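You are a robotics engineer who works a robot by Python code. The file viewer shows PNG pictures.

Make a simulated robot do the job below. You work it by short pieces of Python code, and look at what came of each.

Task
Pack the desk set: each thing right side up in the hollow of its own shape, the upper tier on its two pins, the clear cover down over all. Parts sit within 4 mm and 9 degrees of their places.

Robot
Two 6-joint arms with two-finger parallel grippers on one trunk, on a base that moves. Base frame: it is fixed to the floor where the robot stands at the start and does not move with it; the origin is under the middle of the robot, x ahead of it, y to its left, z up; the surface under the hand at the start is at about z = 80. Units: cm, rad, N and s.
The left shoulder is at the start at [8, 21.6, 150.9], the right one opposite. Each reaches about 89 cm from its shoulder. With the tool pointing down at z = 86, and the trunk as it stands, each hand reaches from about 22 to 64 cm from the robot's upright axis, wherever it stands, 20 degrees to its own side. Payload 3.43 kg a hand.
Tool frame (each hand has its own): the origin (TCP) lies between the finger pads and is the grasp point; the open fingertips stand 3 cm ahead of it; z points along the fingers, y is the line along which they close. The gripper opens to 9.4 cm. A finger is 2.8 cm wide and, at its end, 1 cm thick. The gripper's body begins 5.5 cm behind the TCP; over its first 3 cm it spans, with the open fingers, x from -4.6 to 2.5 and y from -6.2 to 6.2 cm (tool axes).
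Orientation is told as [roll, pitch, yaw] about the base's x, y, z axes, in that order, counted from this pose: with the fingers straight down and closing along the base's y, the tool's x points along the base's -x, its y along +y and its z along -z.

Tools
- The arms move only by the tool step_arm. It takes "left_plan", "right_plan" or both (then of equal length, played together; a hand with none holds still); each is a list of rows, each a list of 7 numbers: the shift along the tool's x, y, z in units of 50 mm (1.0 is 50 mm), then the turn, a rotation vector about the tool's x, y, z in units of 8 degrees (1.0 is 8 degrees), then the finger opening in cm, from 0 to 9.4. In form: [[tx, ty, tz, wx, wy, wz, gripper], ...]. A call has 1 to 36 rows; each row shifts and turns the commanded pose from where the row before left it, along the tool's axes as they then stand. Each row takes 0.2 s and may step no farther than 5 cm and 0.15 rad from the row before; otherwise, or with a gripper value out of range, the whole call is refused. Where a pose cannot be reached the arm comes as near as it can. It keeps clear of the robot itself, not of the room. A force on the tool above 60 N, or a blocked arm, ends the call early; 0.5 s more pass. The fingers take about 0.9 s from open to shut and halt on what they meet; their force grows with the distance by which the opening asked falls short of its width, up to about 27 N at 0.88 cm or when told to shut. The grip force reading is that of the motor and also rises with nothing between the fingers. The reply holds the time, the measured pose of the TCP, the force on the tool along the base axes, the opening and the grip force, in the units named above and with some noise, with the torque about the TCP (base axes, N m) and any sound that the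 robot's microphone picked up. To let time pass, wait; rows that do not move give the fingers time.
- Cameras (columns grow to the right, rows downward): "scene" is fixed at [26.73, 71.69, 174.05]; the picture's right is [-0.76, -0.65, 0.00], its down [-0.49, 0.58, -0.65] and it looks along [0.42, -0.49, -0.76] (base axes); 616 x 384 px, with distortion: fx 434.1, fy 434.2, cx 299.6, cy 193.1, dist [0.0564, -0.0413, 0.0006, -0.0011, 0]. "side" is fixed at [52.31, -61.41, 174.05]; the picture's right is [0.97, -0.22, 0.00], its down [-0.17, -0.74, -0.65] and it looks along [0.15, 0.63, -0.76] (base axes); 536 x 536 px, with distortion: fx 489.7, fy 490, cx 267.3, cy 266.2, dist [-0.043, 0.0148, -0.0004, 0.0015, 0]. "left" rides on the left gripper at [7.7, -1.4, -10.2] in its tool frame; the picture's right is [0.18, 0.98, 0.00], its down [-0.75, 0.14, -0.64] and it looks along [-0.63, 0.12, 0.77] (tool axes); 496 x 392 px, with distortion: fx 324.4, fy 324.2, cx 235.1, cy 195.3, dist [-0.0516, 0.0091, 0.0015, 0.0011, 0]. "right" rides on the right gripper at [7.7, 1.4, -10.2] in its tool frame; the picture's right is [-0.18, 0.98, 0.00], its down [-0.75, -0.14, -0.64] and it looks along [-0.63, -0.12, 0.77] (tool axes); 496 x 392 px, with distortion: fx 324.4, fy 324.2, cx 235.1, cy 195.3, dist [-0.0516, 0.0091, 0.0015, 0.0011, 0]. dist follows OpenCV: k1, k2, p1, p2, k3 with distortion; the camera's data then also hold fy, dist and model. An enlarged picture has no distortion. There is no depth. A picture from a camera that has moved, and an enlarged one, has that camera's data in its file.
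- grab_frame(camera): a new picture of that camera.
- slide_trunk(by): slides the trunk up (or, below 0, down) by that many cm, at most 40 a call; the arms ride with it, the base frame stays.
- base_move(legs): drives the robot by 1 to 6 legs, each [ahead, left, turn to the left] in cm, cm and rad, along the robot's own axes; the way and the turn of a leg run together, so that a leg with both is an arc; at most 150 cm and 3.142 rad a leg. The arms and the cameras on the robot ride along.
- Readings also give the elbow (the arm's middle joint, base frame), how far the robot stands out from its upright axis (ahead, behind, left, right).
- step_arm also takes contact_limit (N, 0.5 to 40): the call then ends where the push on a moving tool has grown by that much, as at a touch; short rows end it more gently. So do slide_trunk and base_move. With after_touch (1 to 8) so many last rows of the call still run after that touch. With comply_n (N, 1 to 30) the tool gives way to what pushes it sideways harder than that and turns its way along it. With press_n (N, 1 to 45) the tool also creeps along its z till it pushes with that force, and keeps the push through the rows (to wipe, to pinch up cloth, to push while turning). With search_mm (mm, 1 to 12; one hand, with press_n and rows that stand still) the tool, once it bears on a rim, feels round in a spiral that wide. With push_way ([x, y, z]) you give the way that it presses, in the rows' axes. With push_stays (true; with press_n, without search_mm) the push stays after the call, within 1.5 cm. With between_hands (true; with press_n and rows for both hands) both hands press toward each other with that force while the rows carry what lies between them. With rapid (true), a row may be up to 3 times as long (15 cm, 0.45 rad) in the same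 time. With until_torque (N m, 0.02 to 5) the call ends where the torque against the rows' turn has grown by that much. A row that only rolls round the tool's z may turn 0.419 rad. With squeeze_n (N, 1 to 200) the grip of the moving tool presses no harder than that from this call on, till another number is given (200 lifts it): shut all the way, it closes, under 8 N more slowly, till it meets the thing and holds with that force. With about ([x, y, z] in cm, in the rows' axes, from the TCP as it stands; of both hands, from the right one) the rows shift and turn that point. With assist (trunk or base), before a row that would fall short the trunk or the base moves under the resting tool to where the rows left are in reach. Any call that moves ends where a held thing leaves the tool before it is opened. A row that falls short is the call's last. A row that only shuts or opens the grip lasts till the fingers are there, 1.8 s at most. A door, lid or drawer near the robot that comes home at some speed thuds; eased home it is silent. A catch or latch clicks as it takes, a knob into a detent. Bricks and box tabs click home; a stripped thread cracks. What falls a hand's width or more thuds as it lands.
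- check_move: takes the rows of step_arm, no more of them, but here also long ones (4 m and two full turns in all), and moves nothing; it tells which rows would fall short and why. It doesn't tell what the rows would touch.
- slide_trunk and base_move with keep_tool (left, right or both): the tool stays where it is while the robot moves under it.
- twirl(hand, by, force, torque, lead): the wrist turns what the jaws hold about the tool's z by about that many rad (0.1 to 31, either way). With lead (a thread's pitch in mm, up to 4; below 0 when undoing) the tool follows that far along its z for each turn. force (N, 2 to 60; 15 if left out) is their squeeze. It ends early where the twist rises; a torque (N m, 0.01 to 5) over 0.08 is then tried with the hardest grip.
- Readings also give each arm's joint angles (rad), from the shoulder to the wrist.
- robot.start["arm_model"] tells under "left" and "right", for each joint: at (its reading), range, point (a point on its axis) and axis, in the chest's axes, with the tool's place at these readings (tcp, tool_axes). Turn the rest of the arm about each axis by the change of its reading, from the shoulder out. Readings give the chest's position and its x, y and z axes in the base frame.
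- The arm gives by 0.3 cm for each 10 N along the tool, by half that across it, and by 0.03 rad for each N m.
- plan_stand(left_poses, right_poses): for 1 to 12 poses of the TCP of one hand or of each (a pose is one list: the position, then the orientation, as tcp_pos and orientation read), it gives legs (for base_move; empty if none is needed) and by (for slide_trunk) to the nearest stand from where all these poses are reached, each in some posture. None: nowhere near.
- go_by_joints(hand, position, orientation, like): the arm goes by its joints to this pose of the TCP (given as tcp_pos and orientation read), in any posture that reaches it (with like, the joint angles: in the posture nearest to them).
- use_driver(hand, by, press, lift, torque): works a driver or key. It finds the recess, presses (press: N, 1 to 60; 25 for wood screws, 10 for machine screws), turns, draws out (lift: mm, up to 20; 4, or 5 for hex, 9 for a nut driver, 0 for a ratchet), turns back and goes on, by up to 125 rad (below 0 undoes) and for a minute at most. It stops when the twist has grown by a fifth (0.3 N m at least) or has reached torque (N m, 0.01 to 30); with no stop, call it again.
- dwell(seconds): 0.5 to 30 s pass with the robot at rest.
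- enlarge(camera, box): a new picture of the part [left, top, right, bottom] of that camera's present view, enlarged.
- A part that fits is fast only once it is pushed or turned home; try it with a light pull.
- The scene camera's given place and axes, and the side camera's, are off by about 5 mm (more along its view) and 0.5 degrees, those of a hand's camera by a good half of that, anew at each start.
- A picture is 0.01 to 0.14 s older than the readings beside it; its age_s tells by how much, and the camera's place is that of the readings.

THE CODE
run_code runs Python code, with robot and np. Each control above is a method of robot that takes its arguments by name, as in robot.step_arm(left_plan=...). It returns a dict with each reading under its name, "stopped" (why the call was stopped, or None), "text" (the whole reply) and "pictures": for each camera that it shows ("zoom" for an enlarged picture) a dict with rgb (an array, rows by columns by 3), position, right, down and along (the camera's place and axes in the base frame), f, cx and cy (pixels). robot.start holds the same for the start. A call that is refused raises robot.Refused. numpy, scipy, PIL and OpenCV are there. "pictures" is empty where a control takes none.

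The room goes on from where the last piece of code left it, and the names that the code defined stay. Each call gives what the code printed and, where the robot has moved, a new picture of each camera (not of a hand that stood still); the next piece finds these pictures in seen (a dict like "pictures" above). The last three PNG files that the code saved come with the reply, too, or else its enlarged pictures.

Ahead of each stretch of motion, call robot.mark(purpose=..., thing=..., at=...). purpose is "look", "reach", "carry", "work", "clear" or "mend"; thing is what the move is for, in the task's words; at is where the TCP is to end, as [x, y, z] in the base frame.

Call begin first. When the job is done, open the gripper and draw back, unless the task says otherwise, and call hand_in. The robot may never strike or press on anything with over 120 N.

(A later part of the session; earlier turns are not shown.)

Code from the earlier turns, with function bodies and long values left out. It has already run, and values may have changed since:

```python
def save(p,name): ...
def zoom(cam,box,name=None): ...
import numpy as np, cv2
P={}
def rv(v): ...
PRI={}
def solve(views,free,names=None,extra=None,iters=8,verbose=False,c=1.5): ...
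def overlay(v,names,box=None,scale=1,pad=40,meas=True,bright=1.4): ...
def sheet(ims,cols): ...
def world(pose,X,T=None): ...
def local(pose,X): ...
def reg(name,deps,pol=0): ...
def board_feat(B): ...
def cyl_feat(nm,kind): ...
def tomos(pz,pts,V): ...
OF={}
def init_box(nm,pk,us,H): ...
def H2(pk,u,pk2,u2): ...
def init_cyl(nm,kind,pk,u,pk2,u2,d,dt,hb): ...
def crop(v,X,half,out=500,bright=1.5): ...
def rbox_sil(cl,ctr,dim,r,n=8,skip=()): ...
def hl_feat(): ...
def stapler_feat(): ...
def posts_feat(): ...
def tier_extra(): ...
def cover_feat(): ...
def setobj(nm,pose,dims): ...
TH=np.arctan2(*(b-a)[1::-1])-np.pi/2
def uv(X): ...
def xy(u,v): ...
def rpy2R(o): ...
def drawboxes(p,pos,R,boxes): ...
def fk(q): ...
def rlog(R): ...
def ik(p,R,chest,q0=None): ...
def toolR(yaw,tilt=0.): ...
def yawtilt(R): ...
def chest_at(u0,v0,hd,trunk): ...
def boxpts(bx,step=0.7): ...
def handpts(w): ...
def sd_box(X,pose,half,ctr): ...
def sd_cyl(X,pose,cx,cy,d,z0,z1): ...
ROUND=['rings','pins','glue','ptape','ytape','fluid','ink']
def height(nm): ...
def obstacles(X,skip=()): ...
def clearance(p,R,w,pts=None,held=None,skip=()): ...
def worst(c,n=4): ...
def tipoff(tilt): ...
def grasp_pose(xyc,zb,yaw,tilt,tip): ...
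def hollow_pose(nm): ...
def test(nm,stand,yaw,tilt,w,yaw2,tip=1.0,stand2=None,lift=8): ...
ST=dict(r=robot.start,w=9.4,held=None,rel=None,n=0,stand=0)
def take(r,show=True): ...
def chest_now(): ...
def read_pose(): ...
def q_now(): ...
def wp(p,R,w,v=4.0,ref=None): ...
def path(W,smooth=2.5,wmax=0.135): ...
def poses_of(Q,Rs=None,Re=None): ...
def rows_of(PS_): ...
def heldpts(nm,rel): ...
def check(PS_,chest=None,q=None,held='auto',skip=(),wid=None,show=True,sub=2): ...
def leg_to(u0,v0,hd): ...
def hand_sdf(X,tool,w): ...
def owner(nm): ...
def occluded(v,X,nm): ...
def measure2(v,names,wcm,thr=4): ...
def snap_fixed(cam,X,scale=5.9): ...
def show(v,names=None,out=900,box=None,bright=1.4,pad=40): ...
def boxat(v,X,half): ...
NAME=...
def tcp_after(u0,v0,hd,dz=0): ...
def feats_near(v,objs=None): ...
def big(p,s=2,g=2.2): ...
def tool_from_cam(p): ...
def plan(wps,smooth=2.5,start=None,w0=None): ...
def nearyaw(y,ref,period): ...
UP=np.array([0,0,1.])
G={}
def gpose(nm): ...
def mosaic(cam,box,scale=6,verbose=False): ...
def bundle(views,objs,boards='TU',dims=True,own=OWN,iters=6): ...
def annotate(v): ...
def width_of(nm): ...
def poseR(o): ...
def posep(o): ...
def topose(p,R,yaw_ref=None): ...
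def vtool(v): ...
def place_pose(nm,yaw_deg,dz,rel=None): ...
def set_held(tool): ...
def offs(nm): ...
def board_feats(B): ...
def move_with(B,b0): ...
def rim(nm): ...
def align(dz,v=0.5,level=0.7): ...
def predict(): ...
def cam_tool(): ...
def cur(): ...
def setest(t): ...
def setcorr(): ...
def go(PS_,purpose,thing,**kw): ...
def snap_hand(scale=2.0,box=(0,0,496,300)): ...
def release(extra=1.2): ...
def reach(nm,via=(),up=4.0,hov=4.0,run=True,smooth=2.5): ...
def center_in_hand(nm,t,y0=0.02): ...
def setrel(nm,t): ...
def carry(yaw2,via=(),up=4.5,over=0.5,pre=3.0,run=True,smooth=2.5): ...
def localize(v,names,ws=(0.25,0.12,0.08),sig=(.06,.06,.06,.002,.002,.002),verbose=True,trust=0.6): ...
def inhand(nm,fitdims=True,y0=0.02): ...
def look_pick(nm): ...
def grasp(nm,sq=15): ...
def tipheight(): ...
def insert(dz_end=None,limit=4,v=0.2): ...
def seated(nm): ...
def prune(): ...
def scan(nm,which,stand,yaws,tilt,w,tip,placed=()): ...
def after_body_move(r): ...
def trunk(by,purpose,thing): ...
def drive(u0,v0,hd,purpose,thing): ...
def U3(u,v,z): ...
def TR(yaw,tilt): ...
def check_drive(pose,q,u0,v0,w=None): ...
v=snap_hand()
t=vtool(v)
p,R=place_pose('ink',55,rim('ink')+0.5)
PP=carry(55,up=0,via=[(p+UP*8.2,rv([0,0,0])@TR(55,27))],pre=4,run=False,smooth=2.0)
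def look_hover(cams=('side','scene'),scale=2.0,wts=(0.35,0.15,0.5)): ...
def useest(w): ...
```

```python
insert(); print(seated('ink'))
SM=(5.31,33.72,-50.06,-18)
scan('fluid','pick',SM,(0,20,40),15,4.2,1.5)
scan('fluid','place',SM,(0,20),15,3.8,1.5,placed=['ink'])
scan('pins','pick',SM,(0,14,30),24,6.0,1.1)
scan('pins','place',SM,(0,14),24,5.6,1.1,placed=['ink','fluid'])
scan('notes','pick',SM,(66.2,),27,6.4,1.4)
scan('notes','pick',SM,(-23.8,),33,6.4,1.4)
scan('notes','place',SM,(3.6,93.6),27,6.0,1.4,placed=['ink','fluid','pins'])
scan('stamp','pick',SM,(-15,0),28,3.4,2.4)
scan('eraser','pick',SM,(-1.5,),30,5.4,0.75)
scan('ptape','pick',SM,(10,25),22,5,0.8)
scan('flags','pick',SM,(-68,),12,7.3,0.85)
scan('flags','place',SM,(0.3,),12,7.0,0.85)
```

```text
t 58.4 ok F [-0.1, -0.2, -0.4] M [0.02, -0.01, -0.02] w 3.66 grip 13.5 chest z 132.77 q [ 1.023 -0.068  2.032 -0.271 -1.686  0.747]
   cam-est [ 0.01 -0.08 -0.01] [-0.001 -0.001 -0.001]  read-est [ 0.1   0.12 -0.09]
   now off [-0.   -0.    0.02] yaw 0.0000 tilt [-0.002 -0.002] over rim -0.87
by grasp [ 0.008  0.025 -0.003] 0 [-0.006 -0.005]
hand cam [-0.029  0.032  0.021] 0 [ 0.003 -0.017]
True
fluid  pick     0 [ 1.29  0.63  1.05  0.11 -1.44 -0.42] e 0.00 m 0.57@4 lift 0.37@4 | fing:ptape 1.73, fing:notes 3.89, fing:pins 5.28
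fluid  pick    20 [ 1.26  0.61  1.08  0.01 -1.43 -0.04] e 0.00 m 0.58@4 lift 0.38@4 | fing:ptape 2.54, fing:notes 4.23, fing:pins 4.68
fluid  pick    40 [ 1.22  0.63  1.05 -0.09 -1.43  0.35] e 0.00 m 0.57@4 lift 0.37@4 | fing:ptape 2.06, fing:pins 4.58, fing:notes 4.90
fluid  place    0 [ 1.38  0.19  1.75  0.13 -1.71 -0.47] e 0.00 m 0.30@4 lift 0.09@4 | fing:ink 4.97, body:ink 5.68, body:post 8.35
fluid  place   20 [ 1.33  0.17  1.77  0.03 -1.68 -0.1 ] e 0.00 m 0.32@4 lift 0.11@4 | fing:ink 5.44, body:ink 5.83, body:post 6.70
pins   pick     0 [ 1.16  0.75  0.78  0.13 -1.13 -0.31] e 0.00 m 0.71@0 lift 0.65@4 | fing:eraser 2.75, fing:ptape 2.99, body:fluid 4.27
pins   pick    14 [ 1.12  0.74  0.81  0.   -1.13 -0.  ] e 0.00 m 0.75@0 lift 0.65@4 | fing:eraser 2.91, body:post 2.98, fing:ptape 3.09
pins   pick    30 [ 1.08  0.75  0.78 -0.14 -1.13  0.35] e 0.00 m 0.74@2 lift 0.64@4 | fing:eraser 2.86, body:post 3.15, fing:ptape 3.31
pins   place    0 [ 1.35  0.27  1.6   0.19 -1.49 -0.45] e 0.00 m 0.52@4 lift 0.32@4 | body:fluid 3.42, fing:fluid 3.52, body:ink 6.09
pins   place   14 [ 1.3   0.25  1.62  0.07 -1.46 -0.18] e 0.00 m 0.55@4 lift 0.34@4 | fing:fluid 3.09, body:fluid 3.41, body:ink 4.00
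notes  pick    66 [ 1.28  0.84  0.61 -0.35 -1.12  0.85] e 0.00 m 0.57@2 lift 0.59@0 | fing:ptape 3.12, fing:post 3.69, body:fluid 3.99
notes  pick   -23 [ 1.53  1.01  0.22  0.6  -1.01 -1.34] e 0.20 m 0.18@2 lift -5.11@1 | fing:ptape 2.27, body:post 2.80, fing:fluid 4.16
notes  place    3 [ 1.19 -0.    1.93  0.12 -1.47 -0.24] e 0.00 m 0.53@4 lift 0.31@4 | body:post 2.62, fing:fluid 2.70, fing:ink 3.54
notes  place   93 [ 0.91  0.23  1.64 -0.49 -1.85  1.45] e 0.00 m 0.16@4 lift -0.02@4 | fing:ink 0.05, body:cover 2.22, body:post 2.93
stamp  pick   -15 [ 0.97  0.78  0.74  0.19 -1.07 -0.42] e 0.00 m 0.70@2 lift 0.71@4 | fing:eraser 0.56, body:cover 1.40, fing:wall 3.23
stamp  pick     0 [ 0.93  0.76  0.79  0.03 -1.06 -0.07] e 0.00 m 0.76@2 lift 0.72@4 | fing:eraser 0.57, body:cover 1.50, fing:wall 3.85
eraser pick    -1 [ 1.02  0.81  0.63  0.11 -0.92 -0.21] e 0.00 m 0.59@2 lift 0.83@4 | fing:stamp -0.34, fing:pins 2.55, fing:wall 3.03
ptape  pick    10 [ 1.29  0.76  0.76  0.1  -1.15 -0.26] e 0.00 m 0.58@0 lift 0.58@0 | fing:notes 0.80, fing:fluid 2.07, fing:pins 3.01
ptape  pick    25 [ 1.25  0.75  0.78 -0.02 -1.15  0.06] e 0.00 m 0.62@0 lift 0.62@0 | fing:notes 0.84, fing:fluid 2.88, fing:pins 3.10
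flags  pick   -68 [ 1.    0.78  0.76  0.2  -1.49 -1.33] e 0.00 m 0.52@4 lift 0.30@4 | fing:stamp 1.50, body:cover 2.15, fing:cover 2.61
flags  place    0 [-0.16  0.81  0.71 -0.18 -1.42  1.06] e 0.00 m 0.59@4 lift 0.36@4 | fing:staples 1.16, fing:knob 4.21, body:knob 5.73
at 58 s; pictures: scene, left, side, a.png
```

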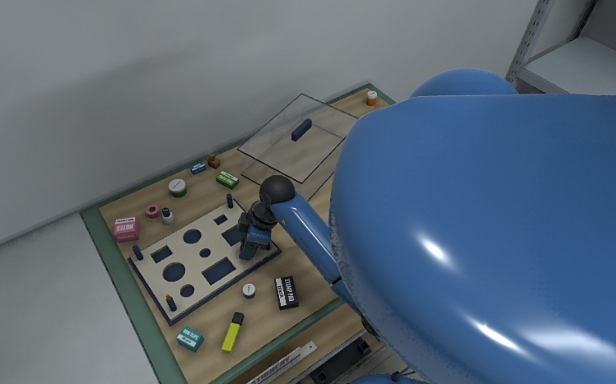

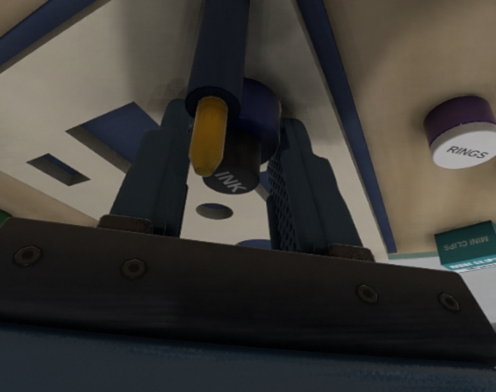

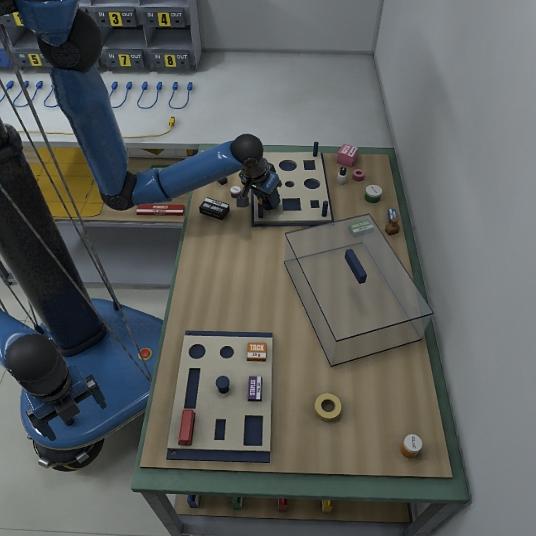

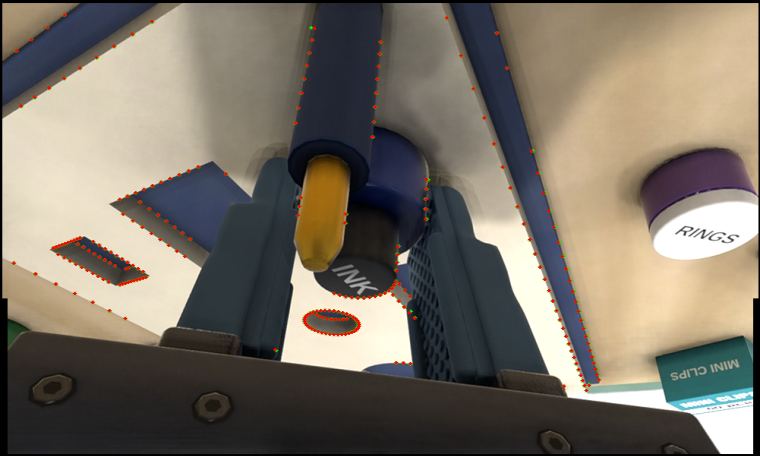

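```python
release()
G['pins']=dict(yaw=10,tilt=22,tip=1.1,w=6.1)
reach('pins',up=5.5)
v=look_pick('pins')
```

```text
t 59.1 ok F [-0.2, 0.5, 0.8] M [-0.01, 0.02, 0.01] w 4.85 grip 0.1 chest z 132.77 q [ 1.018 -0.065  2.026 -0.278 -1.693  0.747]
   cam-est [ 0.01 -0.08  0.  ] [0.006 0.007 0.   ]  read-est [ 0.12  0.08 -0.1 ]
rows 13, ik err 0.00, joint margin 0.18 (j4,row 4), max dq/row 0.21 | fing:ink 0.49@1, fing:T 0.51@1, fing:post 1.32@1, body:post 1.42@1, fing:table 1.91@1, fing:pins 2.26@13, fing:fluid 3.65@10
t 62.5 ok F [0.0, -0.2, 0.7] M [0.03, -0.02, 0.02] w 6.11 grip 0.1 chest z 132.77 q [ 1.134  0.761  0.897  0.031 -1.285 -0.091]
   cam-est [ 0.02  0.02 -0.15] [ 0.003  0.008 -0.002]  read-est [ 0.1   0.12 -0.23]
n 248 median |r| 0.35 frac>3 0.065 it 7
vis-est [-0.026  0.072 -0.163] [-0.     0.011 -0.003] own [ 0.088  0.007 -0.034 -0.003  0.003  0.002]
thing vs map [ 0.001 -0.002  0.   ] pts 71
at 62 s; pictures: scene, left, side, b.png
```

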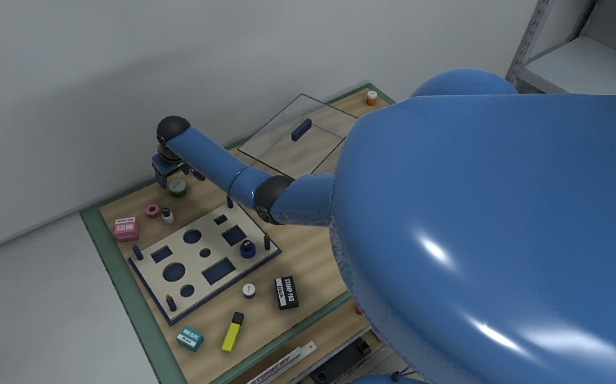

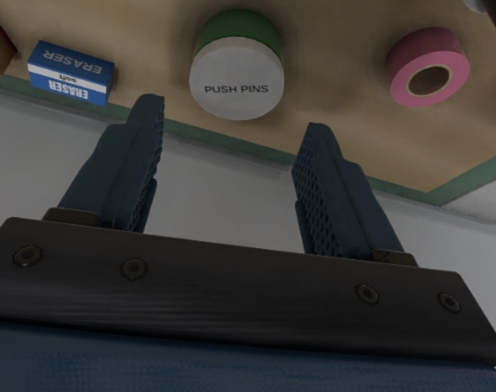

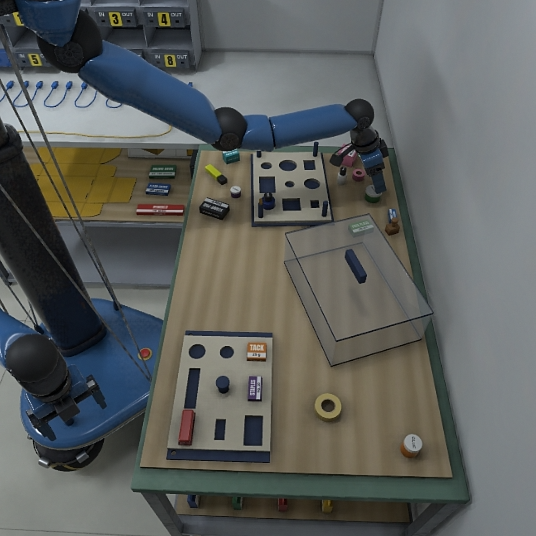

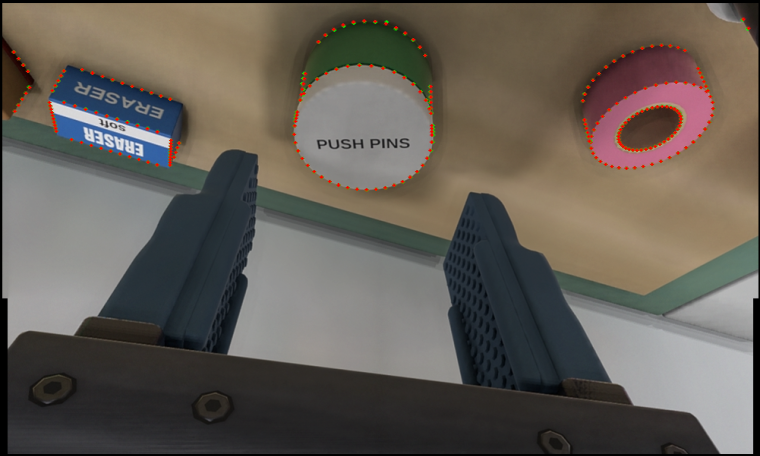

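```python
grasp('pins'); vg=inhand('pins')
carry(8,up=4.5)
vs=look_hover()
```

```text
rows 5, ik err 0.00, joint margin 0.72 (j4,row 1), max dq/row 0.05 | fing:pins 0.81@3, fing:table 1.03@5, fing:eraser 2.75@5, fing:ptape 2.96@5, body:post 3.76@5, body:fluid 4.37@5, fing:fluid 4.57@5
t 65.4 ok F [-0.3, -0.2, -0.1] M [-0.04, 0.01, -0.01] w 4.39 grip 15.4 chest z 132.77 q [ 1.133  0.773  0.752  0.033 -1.141 -0.094]
   cam-est [ 0.07  0.05 -0.03] [ 0.    -0.    -0.002]  read-est [0.06 0.15 0.03]
   expected width 4.39
n 159 median |r| 0.29 frac>3 0.063 it 3
vis-est [ 0.03   0.009 -0.001] [ 0.    -0.    -0.003]
n 63 median |r| 0.66 frac>3 0.206 it 7
moved [0.052 0.069 0.   ] dims [4.429 2.974 4.474 2.262] was [4.391 2.96  4.436 2.238] sd [0.01  0.003]
rel [1.097 0.061 4.226] yaw rel 0.0855
rows 11, ik err 0.00, joint margin 0.40 (j4,row 8), max dq/row 0.20 | held:table 0.18@1, held:T 0.50@11, fing:fluid 1.19@5, fing:table 1.21@1, held:fluid 1.39@6, fing:T 1.52@11, fing:eraser 3.61@1
t 67.9 ok F [-0.4, -0.4, 0.9] M [-0.01, -0.01, -0.01] w 4.39 grip 15.7 chest z 132.77 q [ 1.316  0.278  1.634  0.108 -1.541 -0.278]
   cam-est [-0.12 -0.18  0.01] [-0.001  0.     0.008]  read-est [ 0.03 -0.13 -0.  ]
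board moved [-0.003 -0.001  0.001] vis-est [-0.195 -0.155 -0.065] [ 0.    -0.     0.009] own [ 0.024 -0.103 -0.03   0.001 -0.001 -0.   ] pts [190, 402, 162]
by grasp   [-0.159 -0.187  1.323] 0 [-0. -0.]
hand cam   [-0.093 -0.164  1.289] 0 [-0.007 -0.002]
all cams   [-0.105 -0.167  1.304] 0 [-0.006 -0.002] [57, 44, 27]
rel [1.068 0.071 4.254] yaw rel 0.0855
agree False used [-0.122 -0.174  1.308] 0 [-0.004 -0.002]
at 68 s; pictures: scene, left, side, a.png, b.png, c.png
```

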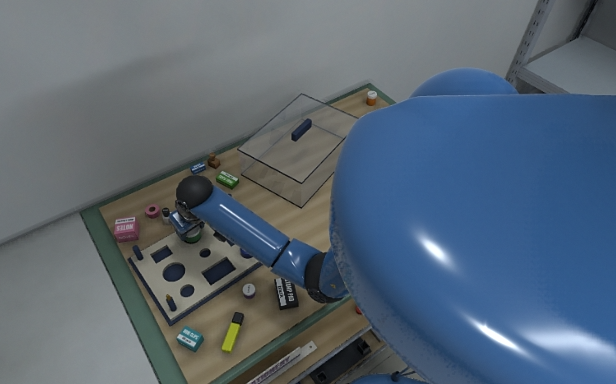

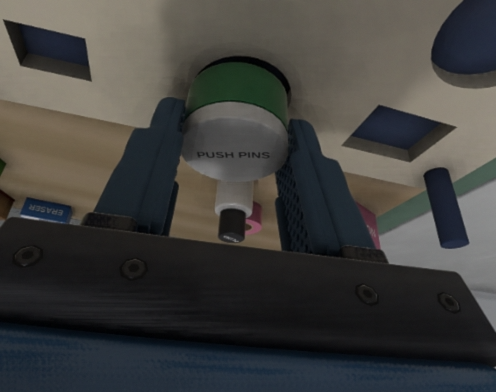

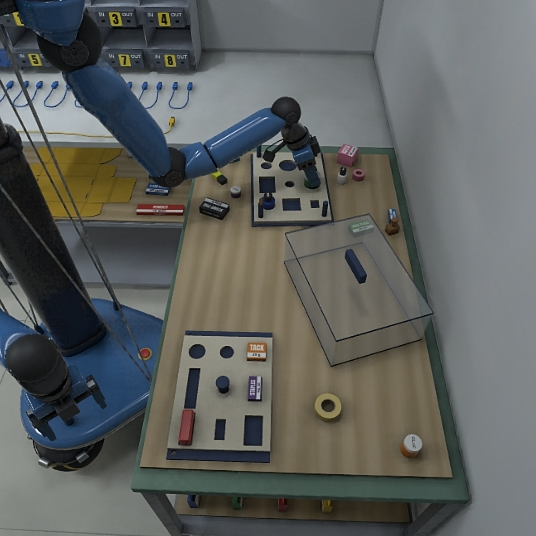

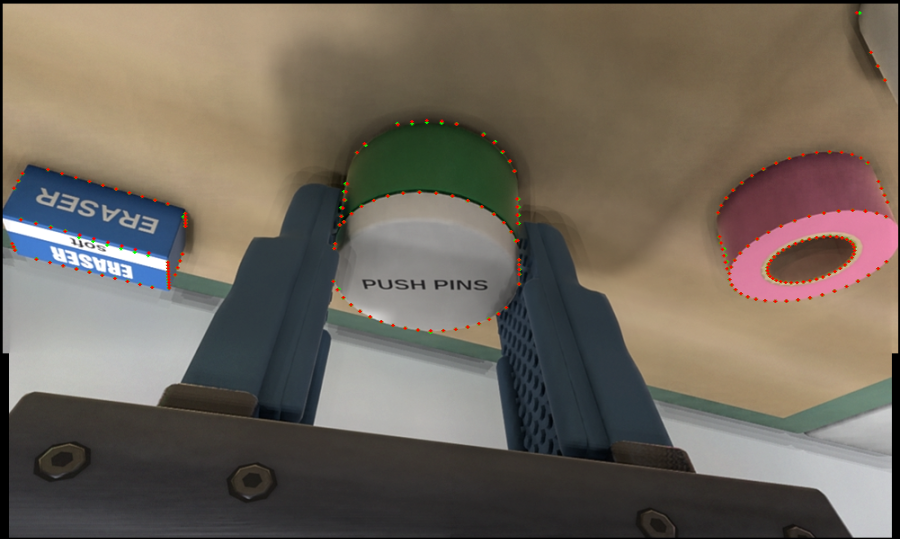

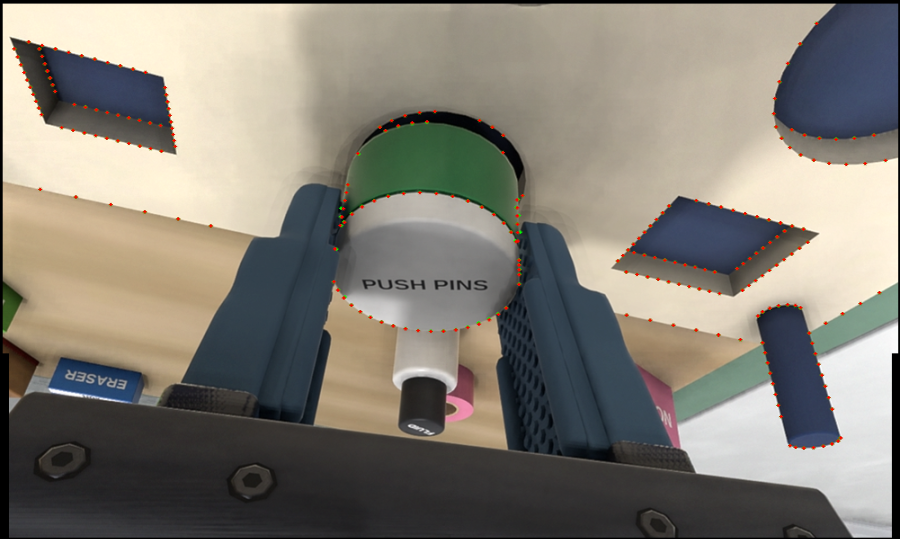

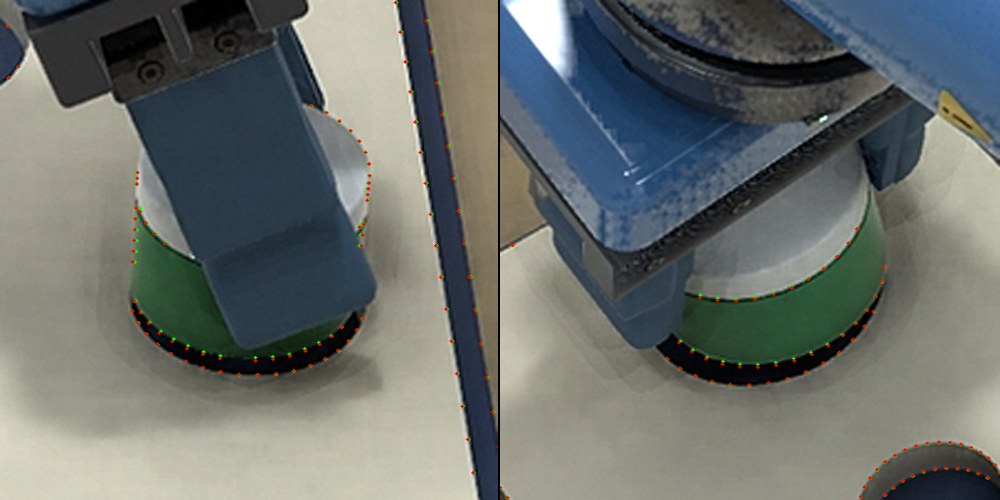

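```python
useest((0.2,0.2,0.6))
insert(); print(seated('pins'))
for y in (-20,-10,0): scan('stamp','pick',SM,(y,),24,3.4,2.45); scan('stamp','place',SM,(y-22.7+93.6,y-22.7-86.4),24,3.1,2.45,placed=['pins'])
```

```text
rel [1.061 0.074 4.261] yaw rel 0.0855
agree False used [-0.113 -0.17   1.305] 0 [-0.005 -0.002]
t 69.7 ok F [0.6, 0.1, 0.1] M [0.0, -0.03, 0.02] w 4.39 grip 15.5 chest z 132.77 q [ 1.319  0.276  1.597  0.108 -1.503 -0.284]
   cam-est [ 0.07 -0.08  0.06] [-0.001 -0.004 -0.002]  read-est [-0.01  0.15  0.05]
   now off [ 0.   -0.    0.02] yaw 0.0000 tilt [-0.002 -0.001] over rim -0.87
by grasp [0.059 0.002 0.052] 0 [-0.006 -0.002]
hand cam [-0.001  0.004  0.076] 0 [ 0.002 -0.006]
True
stamp  pick   -20 [ 0.98  0.87  0.6   0.2  -1.09 -0.51] e 0.00 m 0.56@2 lift 0.66@4 | fing:eraser 0.61, body:cover 1.93, fing:wall 3.19
stamp  place   50 [ 0.99  0.25  1.66 -0.29 -1.6   0.72] e 0.00 m 0.40@4 lift 0.21@4 | fing:post 0.85, fing:pins 3.17, body:post 4.85
stamp  place -129 [ 1.2   0.69  0.95  0.24 -1.99 -2.52] e 0.00 m 0.01@4 lift -0.19@4 | fing:post 0.92, fing:pins 3.46, body:fluid 5.20
stamp  pick   -10 [ 0.95  0.83  0.67  0.12 -1.1  -0.29] e 0.00 m 0.63@2 lift 0.67@4 | fing:eraser 0.60, body:cover 1.67, fing:wall 3.56
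stamp  place   60 [ 0.96  0.28  1.61 -0.34 -1.65  0.9 ] e 0.00 m 0.36@4 lift 0.17@4 | fing:post 0.63, fing:pins 3.39, body:cover 4.11
stamp  place -119 [ 1.23  0.65  1.02  0.29 -1.98 -2.35] e 0.00 m 0.03@4 lift -0.17@4 | fing:post 1.01, fing:pins 3.83, body:fluid 5.20
stamp  pick     0 [ 0.93  0.82  0.7   0.03 -1.1  -0.06] e 0.00 m 0.66@2 lift 0.67@4 | fing:eraser 0.70, body:cover 1.57, fing:wall 4.00
stamp  place   70 [ 0.95  0.32  1.56 -0.39 -1.7   1.08] e 0.00 m 0.31@4 lift 0.13@4 | fing:post 0.69, body:cover 2.89, fing:pins 3.73
stamp  place -109 [ 1.24  0.61  1.09  0.34 -1.96 -2.19] e 0.00 m 0.04@4 lift -0.14@4 | fing:post 1.09, fing:pins 4.26, body:fluid 5.76
at 70 s; pictures: scene, left, side, a.png
```

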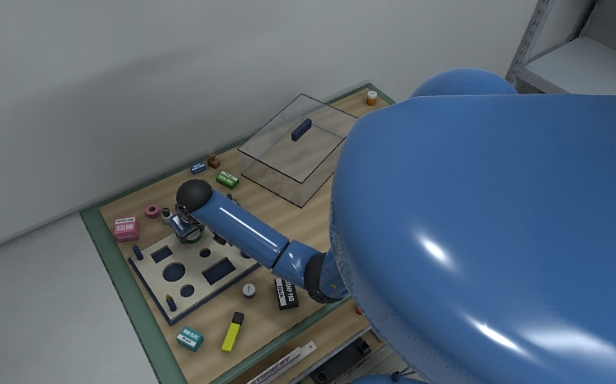

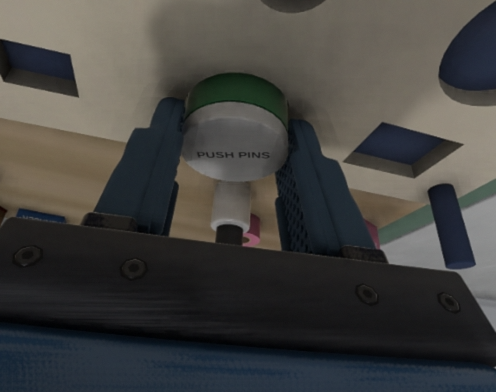

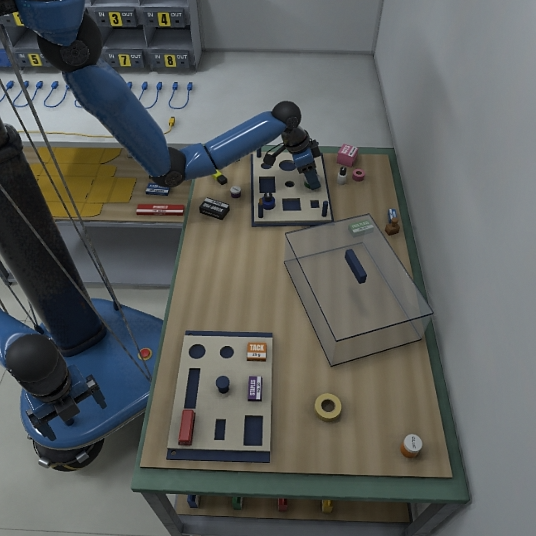

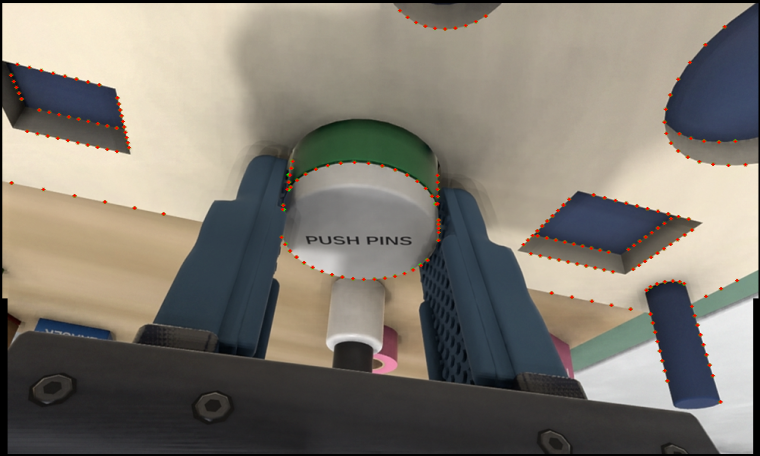

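```python
release()
a=TH+np.radians(-17)
G['stamp']=dict(yaw=-17,free=True,tilt=25,tip=2.7,w=3.6,gw=1.85,off=-0.2*np.array([np.cos(a),np.sin(a)]))
reach('stamp',up=5.0,hov=3.5)
v=look_pick('stamp')
```

```text
t 70.5 ok F [0.2, -0.1, 0.1] M [-0.01, 0.01, 0.02] w 5.6 grip 0.0 chest z 132.77 q [ 1.318  0.276  1.595  0.108 -1.501 -0.284]
   cam-est [ 0.05 -0.08 -0.01] [-0.002  0.    -0.002]  read-est [-0.04  0.15 -0.02]
rows 12, ik err 0.00, joint margin 0.38 (j4,row 4), max dq/row 0.17 | fing:T 0.36@1, fing:pins 0.48@1, fing:stamp 1.71@12, fing:table 1.76@1, body:cover 3.24@12, fing:wall 3.42@12, fing:fluid 4.07@5
t 73.4 ok F [-0.2, 0.7, -0.5] M [-0.04, 0.0, 0.01] w 3.62 grip 0.0 chest z 132.77 q [ 0.979  0.806  0.831  0.175 -1.232 -0.431]
   cam-est [ 0.08  0.   -0.17] [-0.    -0.003 -0.005]  read-est [ 0.14  0.12 -0.14]
n 107 median |r| 0.52 frac>3 0.056 it 5
vis-est [-0.01   0.046 -0.123] [-0.    -0.002 -0.004] own [-0.004  0.003 -0.11  -0.    -0.     0.001]
thing vs map [ 0.002 -0.    -0.006] pts 46
at 73 s; pictures: scene, left, side, b.png
```

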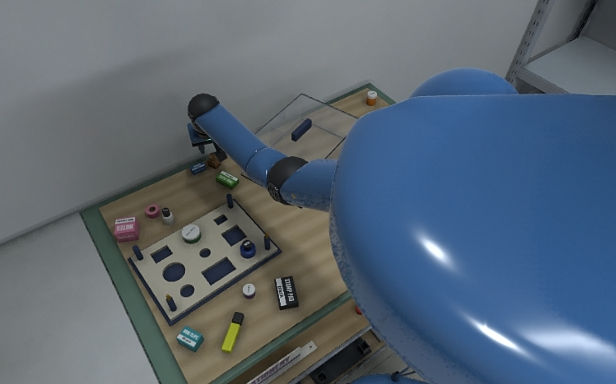

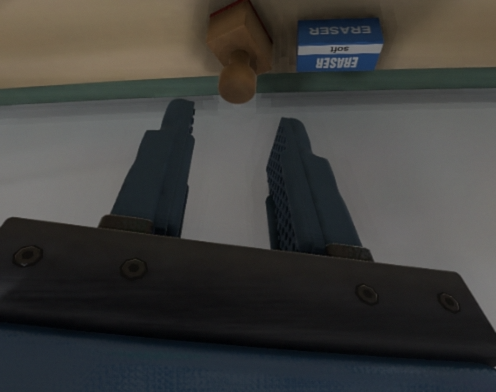

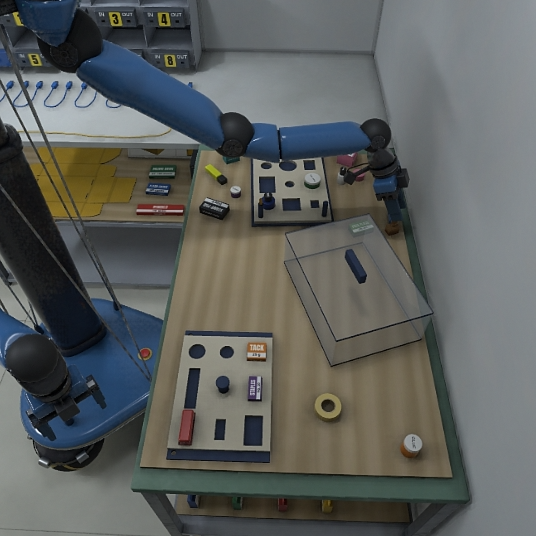

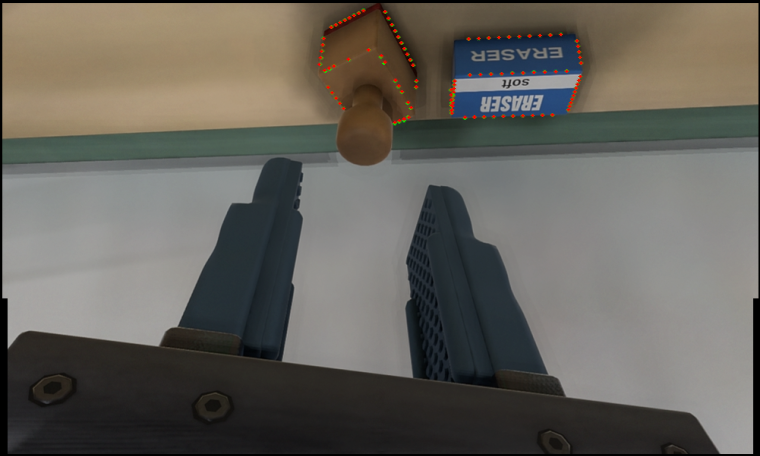

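```python
grasp('stamp'); vg=inhand('stamp')
X=posep(P['o_stamp'])+UP*1.5
fs=snap_fixed('side',X); fc=snap_fixed('scene',X)
save(sheet([overlay(vg,OF['stamp'],scale=-600,meas=True,bright=2.2,pad=40),overlay(fs,OF['stamp'],scale=-500,meas=False,bright=1.8,pad=30),overlay(fc,OF['stamp'],scale=-500,meas=False,bright=1.8,pad=30)],3),'b.png')
p0,Rs=cur()
PP=carry(55,up=4.0,via=[(U3(88,52,93),TR(10,25))],pre=5,run=False)
```

```text
rows 5, ik err 0.00, joint margin 0.66 (j2,row 5), max dq/row 0.06 | fing:stamp 0.54@5, fing:eraser 0.84@5, body:cover 1.66@5, fing:table 2.62@5, fing:wall 3.42@5, fing:flags 3.86@5, fing:cover 3.91@5
t 76.3 ok F [-0.2, -0.8, 0.8] M [0.01, -0.01, 0.03] w 1.66 grip 16.0 chest z 132.77 q [ 0.981  0.834  0.674  0.188 -1.115 -0.454]
   cam-est [ 0.05 -0.05  0.03] [-0.001  0.005 -0.004]  read-est [0.15 0.09 0.14]
   expected width 1.85
n 57 median |r| 0.59 frac>3 0.088 it 7
vis-est [0.018 0.03  0.107] [-0.001  0.001 -0.002]
n 40 median |r| 0.55 frac>3 0.15 it 5
moved [0.02  0.033 0.022] dims [2.924 2.121 2.167] was [2.945 2.151 2.138] sd [0.008 0.005 0.005]
rel [1.868 0.01  5.788] yaw rel 0.7096
rows 18, ik err 0.00, joint margin 0.24 (j4,row 13), max dq/row 0.16 | held:table 0.17@1, held:T 0.50@18, held:eraser 1.23@2, fing:eraser 1.42@1, fing:post 1.57@18, body:cover 1.78@1, held:post 2.10@12
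at 76 s; pictures: scene, left, side, a.png, b.png
```

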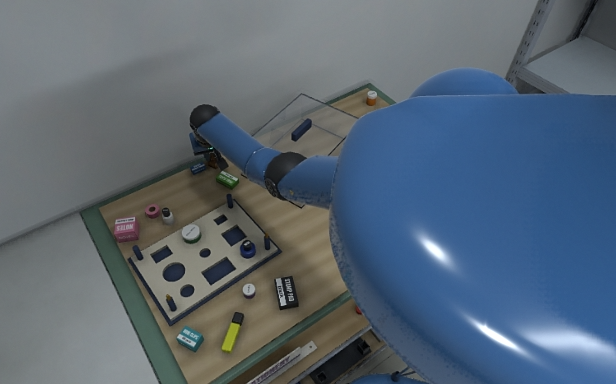

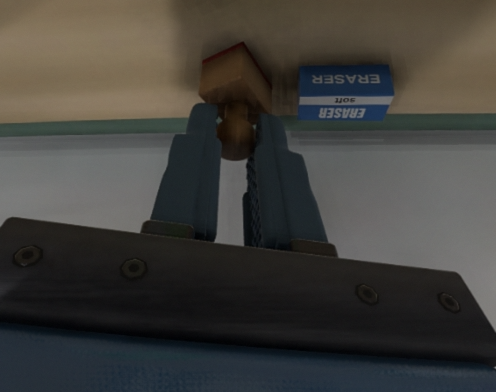

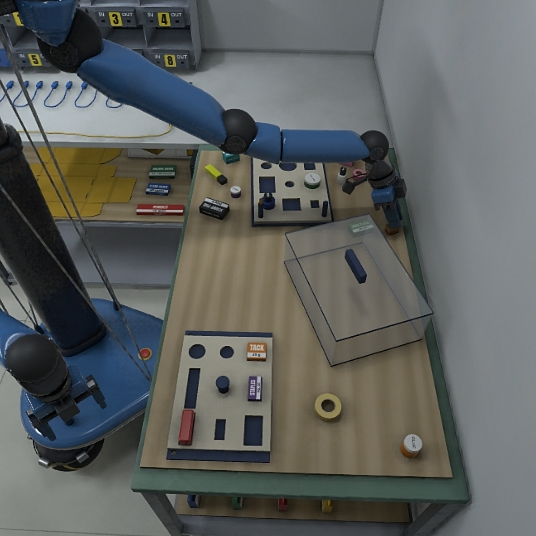

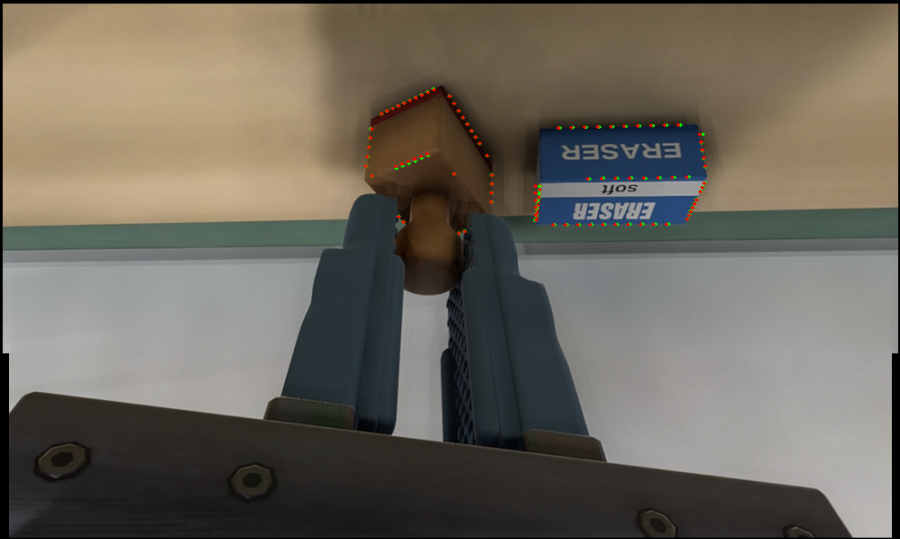

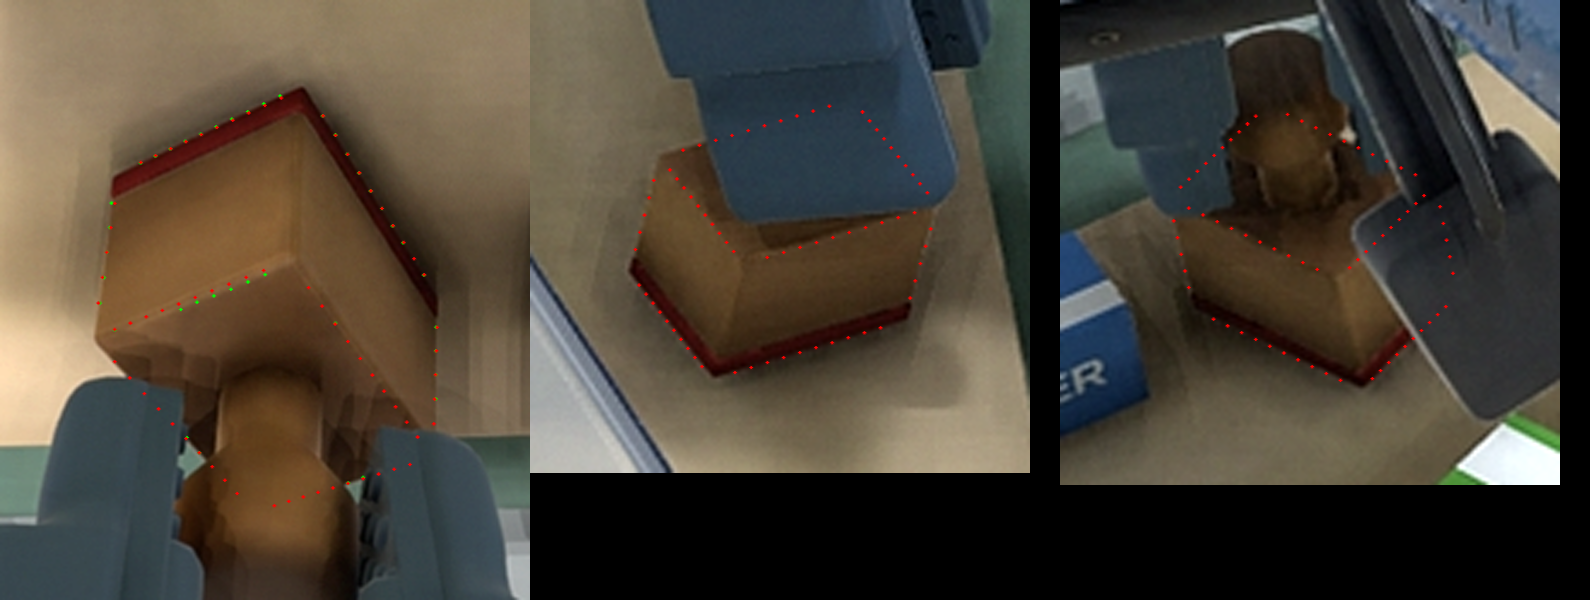

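```python
@reg('stamp_sil',['o_stamp','d_stamp'])
def f(P,v,c):
    D=P['d_stamp']; X,T,vis=rbox_sil(local(P['o_stamp'],c),(0,0,(D[2]+0.2)/2),(D[0],D[1],D[2]-0.2),0.12,6)
    cl=local(P['o_stamp'],c); d=cl-X; d/=np.linalg.norm(d,axis=1)[:,None]; hid=np.zeros(len(X),bool)
    for s in np.arange(0,5,0.2): Y=X+d*s; hid|=(np.hypot(Y[:,0],Y[:,1])<np.where(Y[:,2]>3,1.05,0.7))&(Y[:,2]<4.75)
    return (*world(P['o_stamp'],X,T),vis&(X[:,2]>0.45)&~hid)
OF['stamp']=['stamp_bot','stamp_sil']; P['d_stamp'][:]=(2.98,2.18,2.17); o=P['o_stamp']
for u in (vg,fs,fc): u['meas']={k:m for k,m in u['meas'].items() if not k.startswith('stamp')}
PRI['d_stamp']=(P['d_stamp'].copy(),np.array([.005,.005,.05])); pr=PRI[vg['own']]
for w in (0.12,0.08):
    for u in (vg,fs,fc): measure2(u,OF['stamp'],w if u is vg else 0.12)
    sd=solve([vg,fs,fc],{'o_stamp':[0,1,2],'d_stamp':None,vg['own']:None},names=OF['stamp']+['eraser_bot','eraser_ver'],verbose=True)
t=vtool(vg); print(t[0]-cur()[0],o,P['d_stamp'],sd); setest(t); setrel('stamp',t)
save(sheet([overlay(u,OF['stamp'],scale=-500,meas=True,bright=2.0,pad=30) for u in (vg,fs,fc)],3),'a.png')
PP=carry(55,up=4.0,via=[(U3(88,52,93),TR(10,25))],pre=5)
vs=look_hover()
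```

```text
n 91 median |r| 0.73 frac>3 0.044 it 7
n 90 median |r| 0.74 frac>3 0.044 it 3
[-0.003 -0.014 -0.025] [104.504  18.923   0.161  80.909   0.      0.   ] [2.979 2.176 2.17 ] {'o_stamp': array([0.007, 0.007, 0.005]), 'd_stamp': array([0.005, 0.004, 0.05 ]), 'v26': array([0.025, 0.025, 0.022, 0.002, 0.001, 0.001])}
rel [1.85  0.004 5.767] yaw rel 0.7179
rows 17, ik err 0.00, joint margin 0.24 (j4,row 12), max dq/row 0.17 | held:table 0.19@1, held:T 0.50@17, held:eraser 1.19@2, fing:eraser 1.42@1, fing:post 1.58@17, body:cover 1.76@1, held:post 2.09@11
t 80.0 ok F [-0.1, 0.1, 0.0] M [-0.01, 0.01, -0.01] w 1.66 grip 16.2 chest z 132.77 q [ 0.979  0.26   1.702 -0.311 -1.651  0.742]
   cam-est [-0.06 -0.17  0.02] [-0.003 -0.001  0.001]  read-est [ 0.11 -0.03  0.09]
board moved [-0.004  0.004  0.   ] vis-est [-0.016 -0.161  0.01 ] [-0.003 -0.002  0.003] own [-0.045 -0.011  0.038  0.001 -0.002  0.002] pts [283, 183, 164]
by grasp   [ 0.029 -0.18   1.397] 0.003186223530182275 [-0.002  0.003]
hand cam   [ 0.029 -0.202  1.424] 0.0029825581738061047 [-0.017  0.001]
all cams   [ 0.03  -0.205  1.423] 0.00045151762859241273 [-0.017  0.003] [28, 20, 27]
rel [ 1.854 -0.007  5.748] yaw rel 0.7165
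agree True used [ 0.03  -0.195  1.414] 0.0017883207759306075 [-0.012  0.002]
at 80 s; pictures: scene, left, side, a.png, b.png, c.png
```

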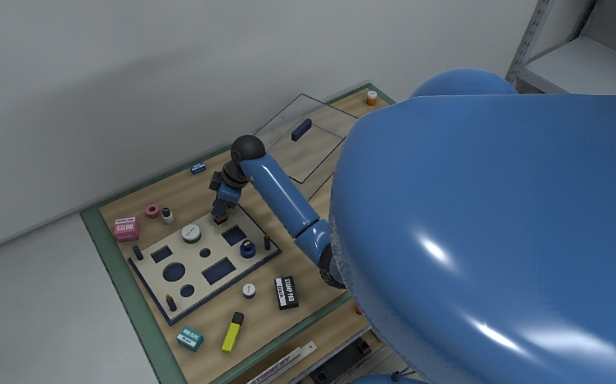

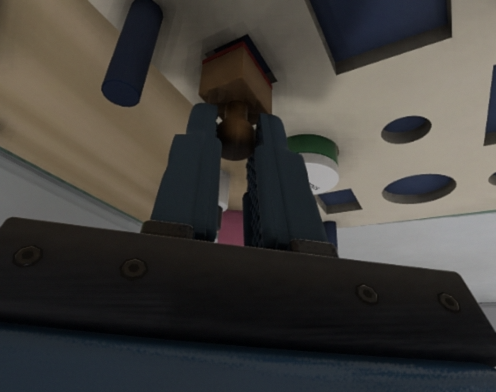

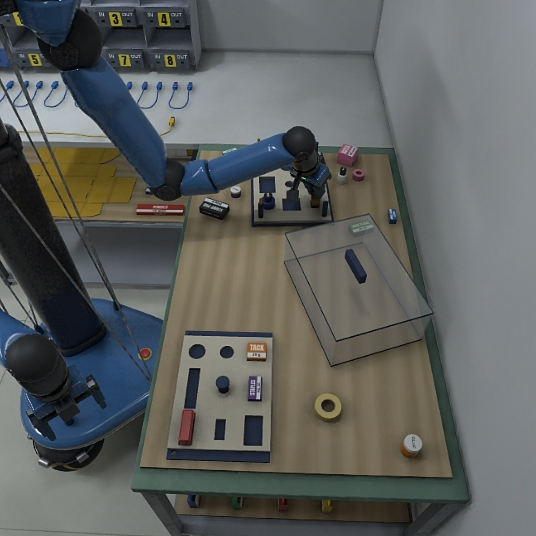

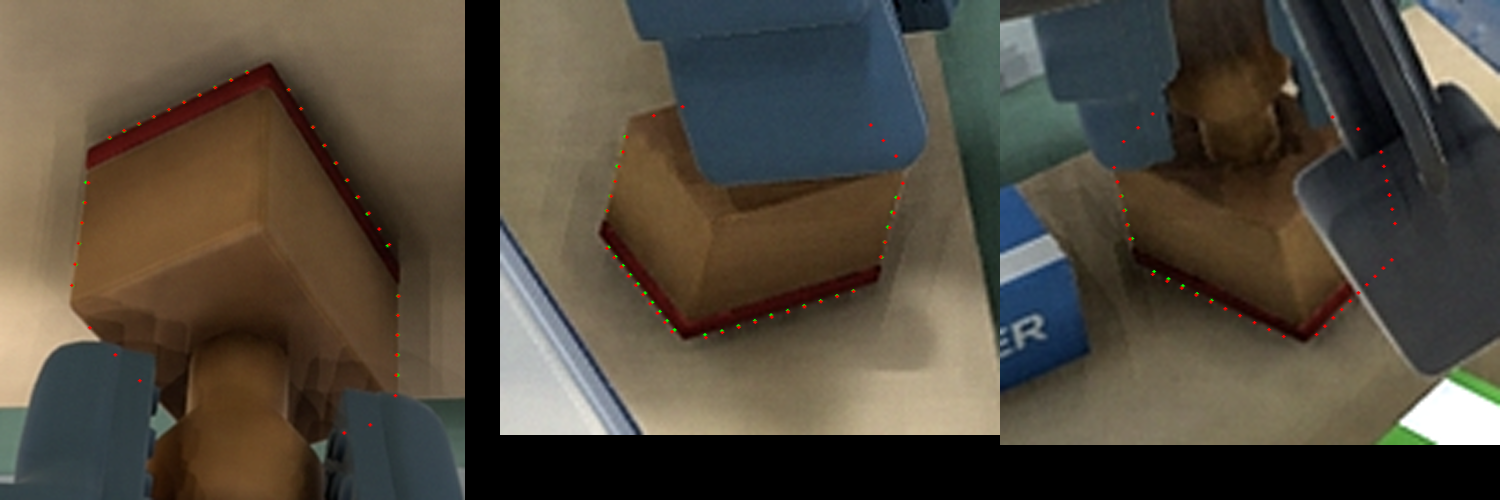

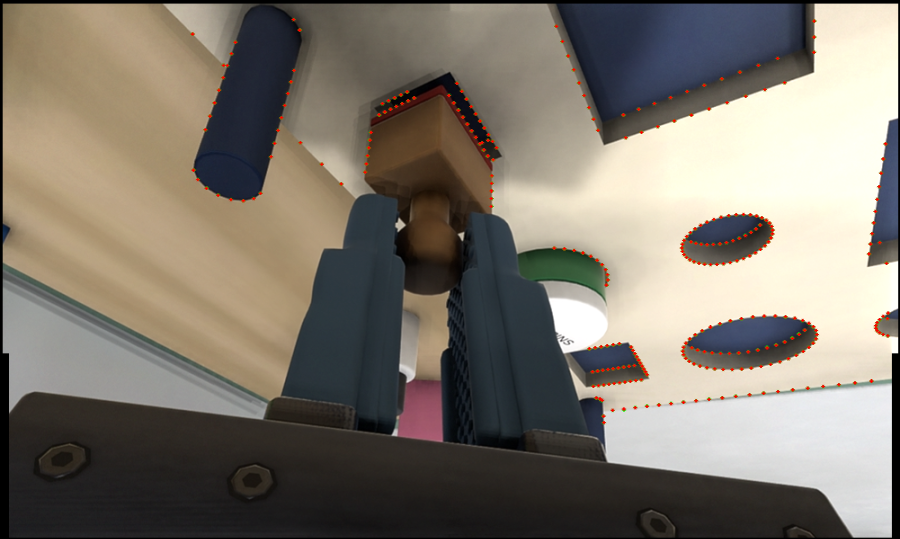

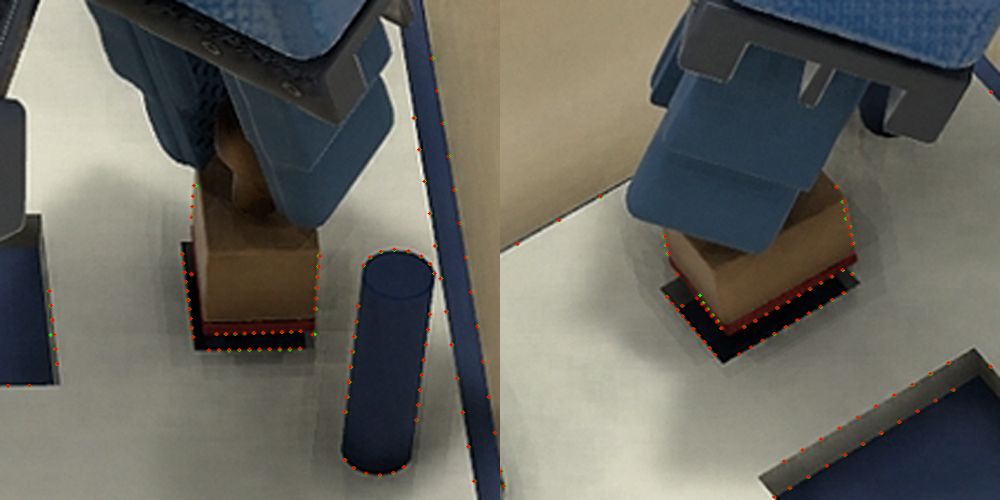

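```python
insert(); print(seated('stamp'))
```

```text
t 82.1 ok F [0.8, -0.7, 0.0] M [0.01, 0.04, -0.01] w 1.66 grip 16.1 chest z 132.77 q [ 0.981  0.257  1.665 -0.316 -1.616  0.749]
   cam-est [-0.03  0.08  0.02] [0.002 0.001 0.002]  read-est [0.06 0.2  0.08]
   now off [-0.   -0.    0.02] yaw 0.0000 tilt [-0.006  0.001] over rim -0.87
by grasp [0.02  0.033 0.055] 0.0016 [-0.005 -0.003]
hand cam [0.011 0.015 0.055] 0.0046 [-0.012 -0.   ]
True
at 82 s; pictures: scene, left, side, a.png
```

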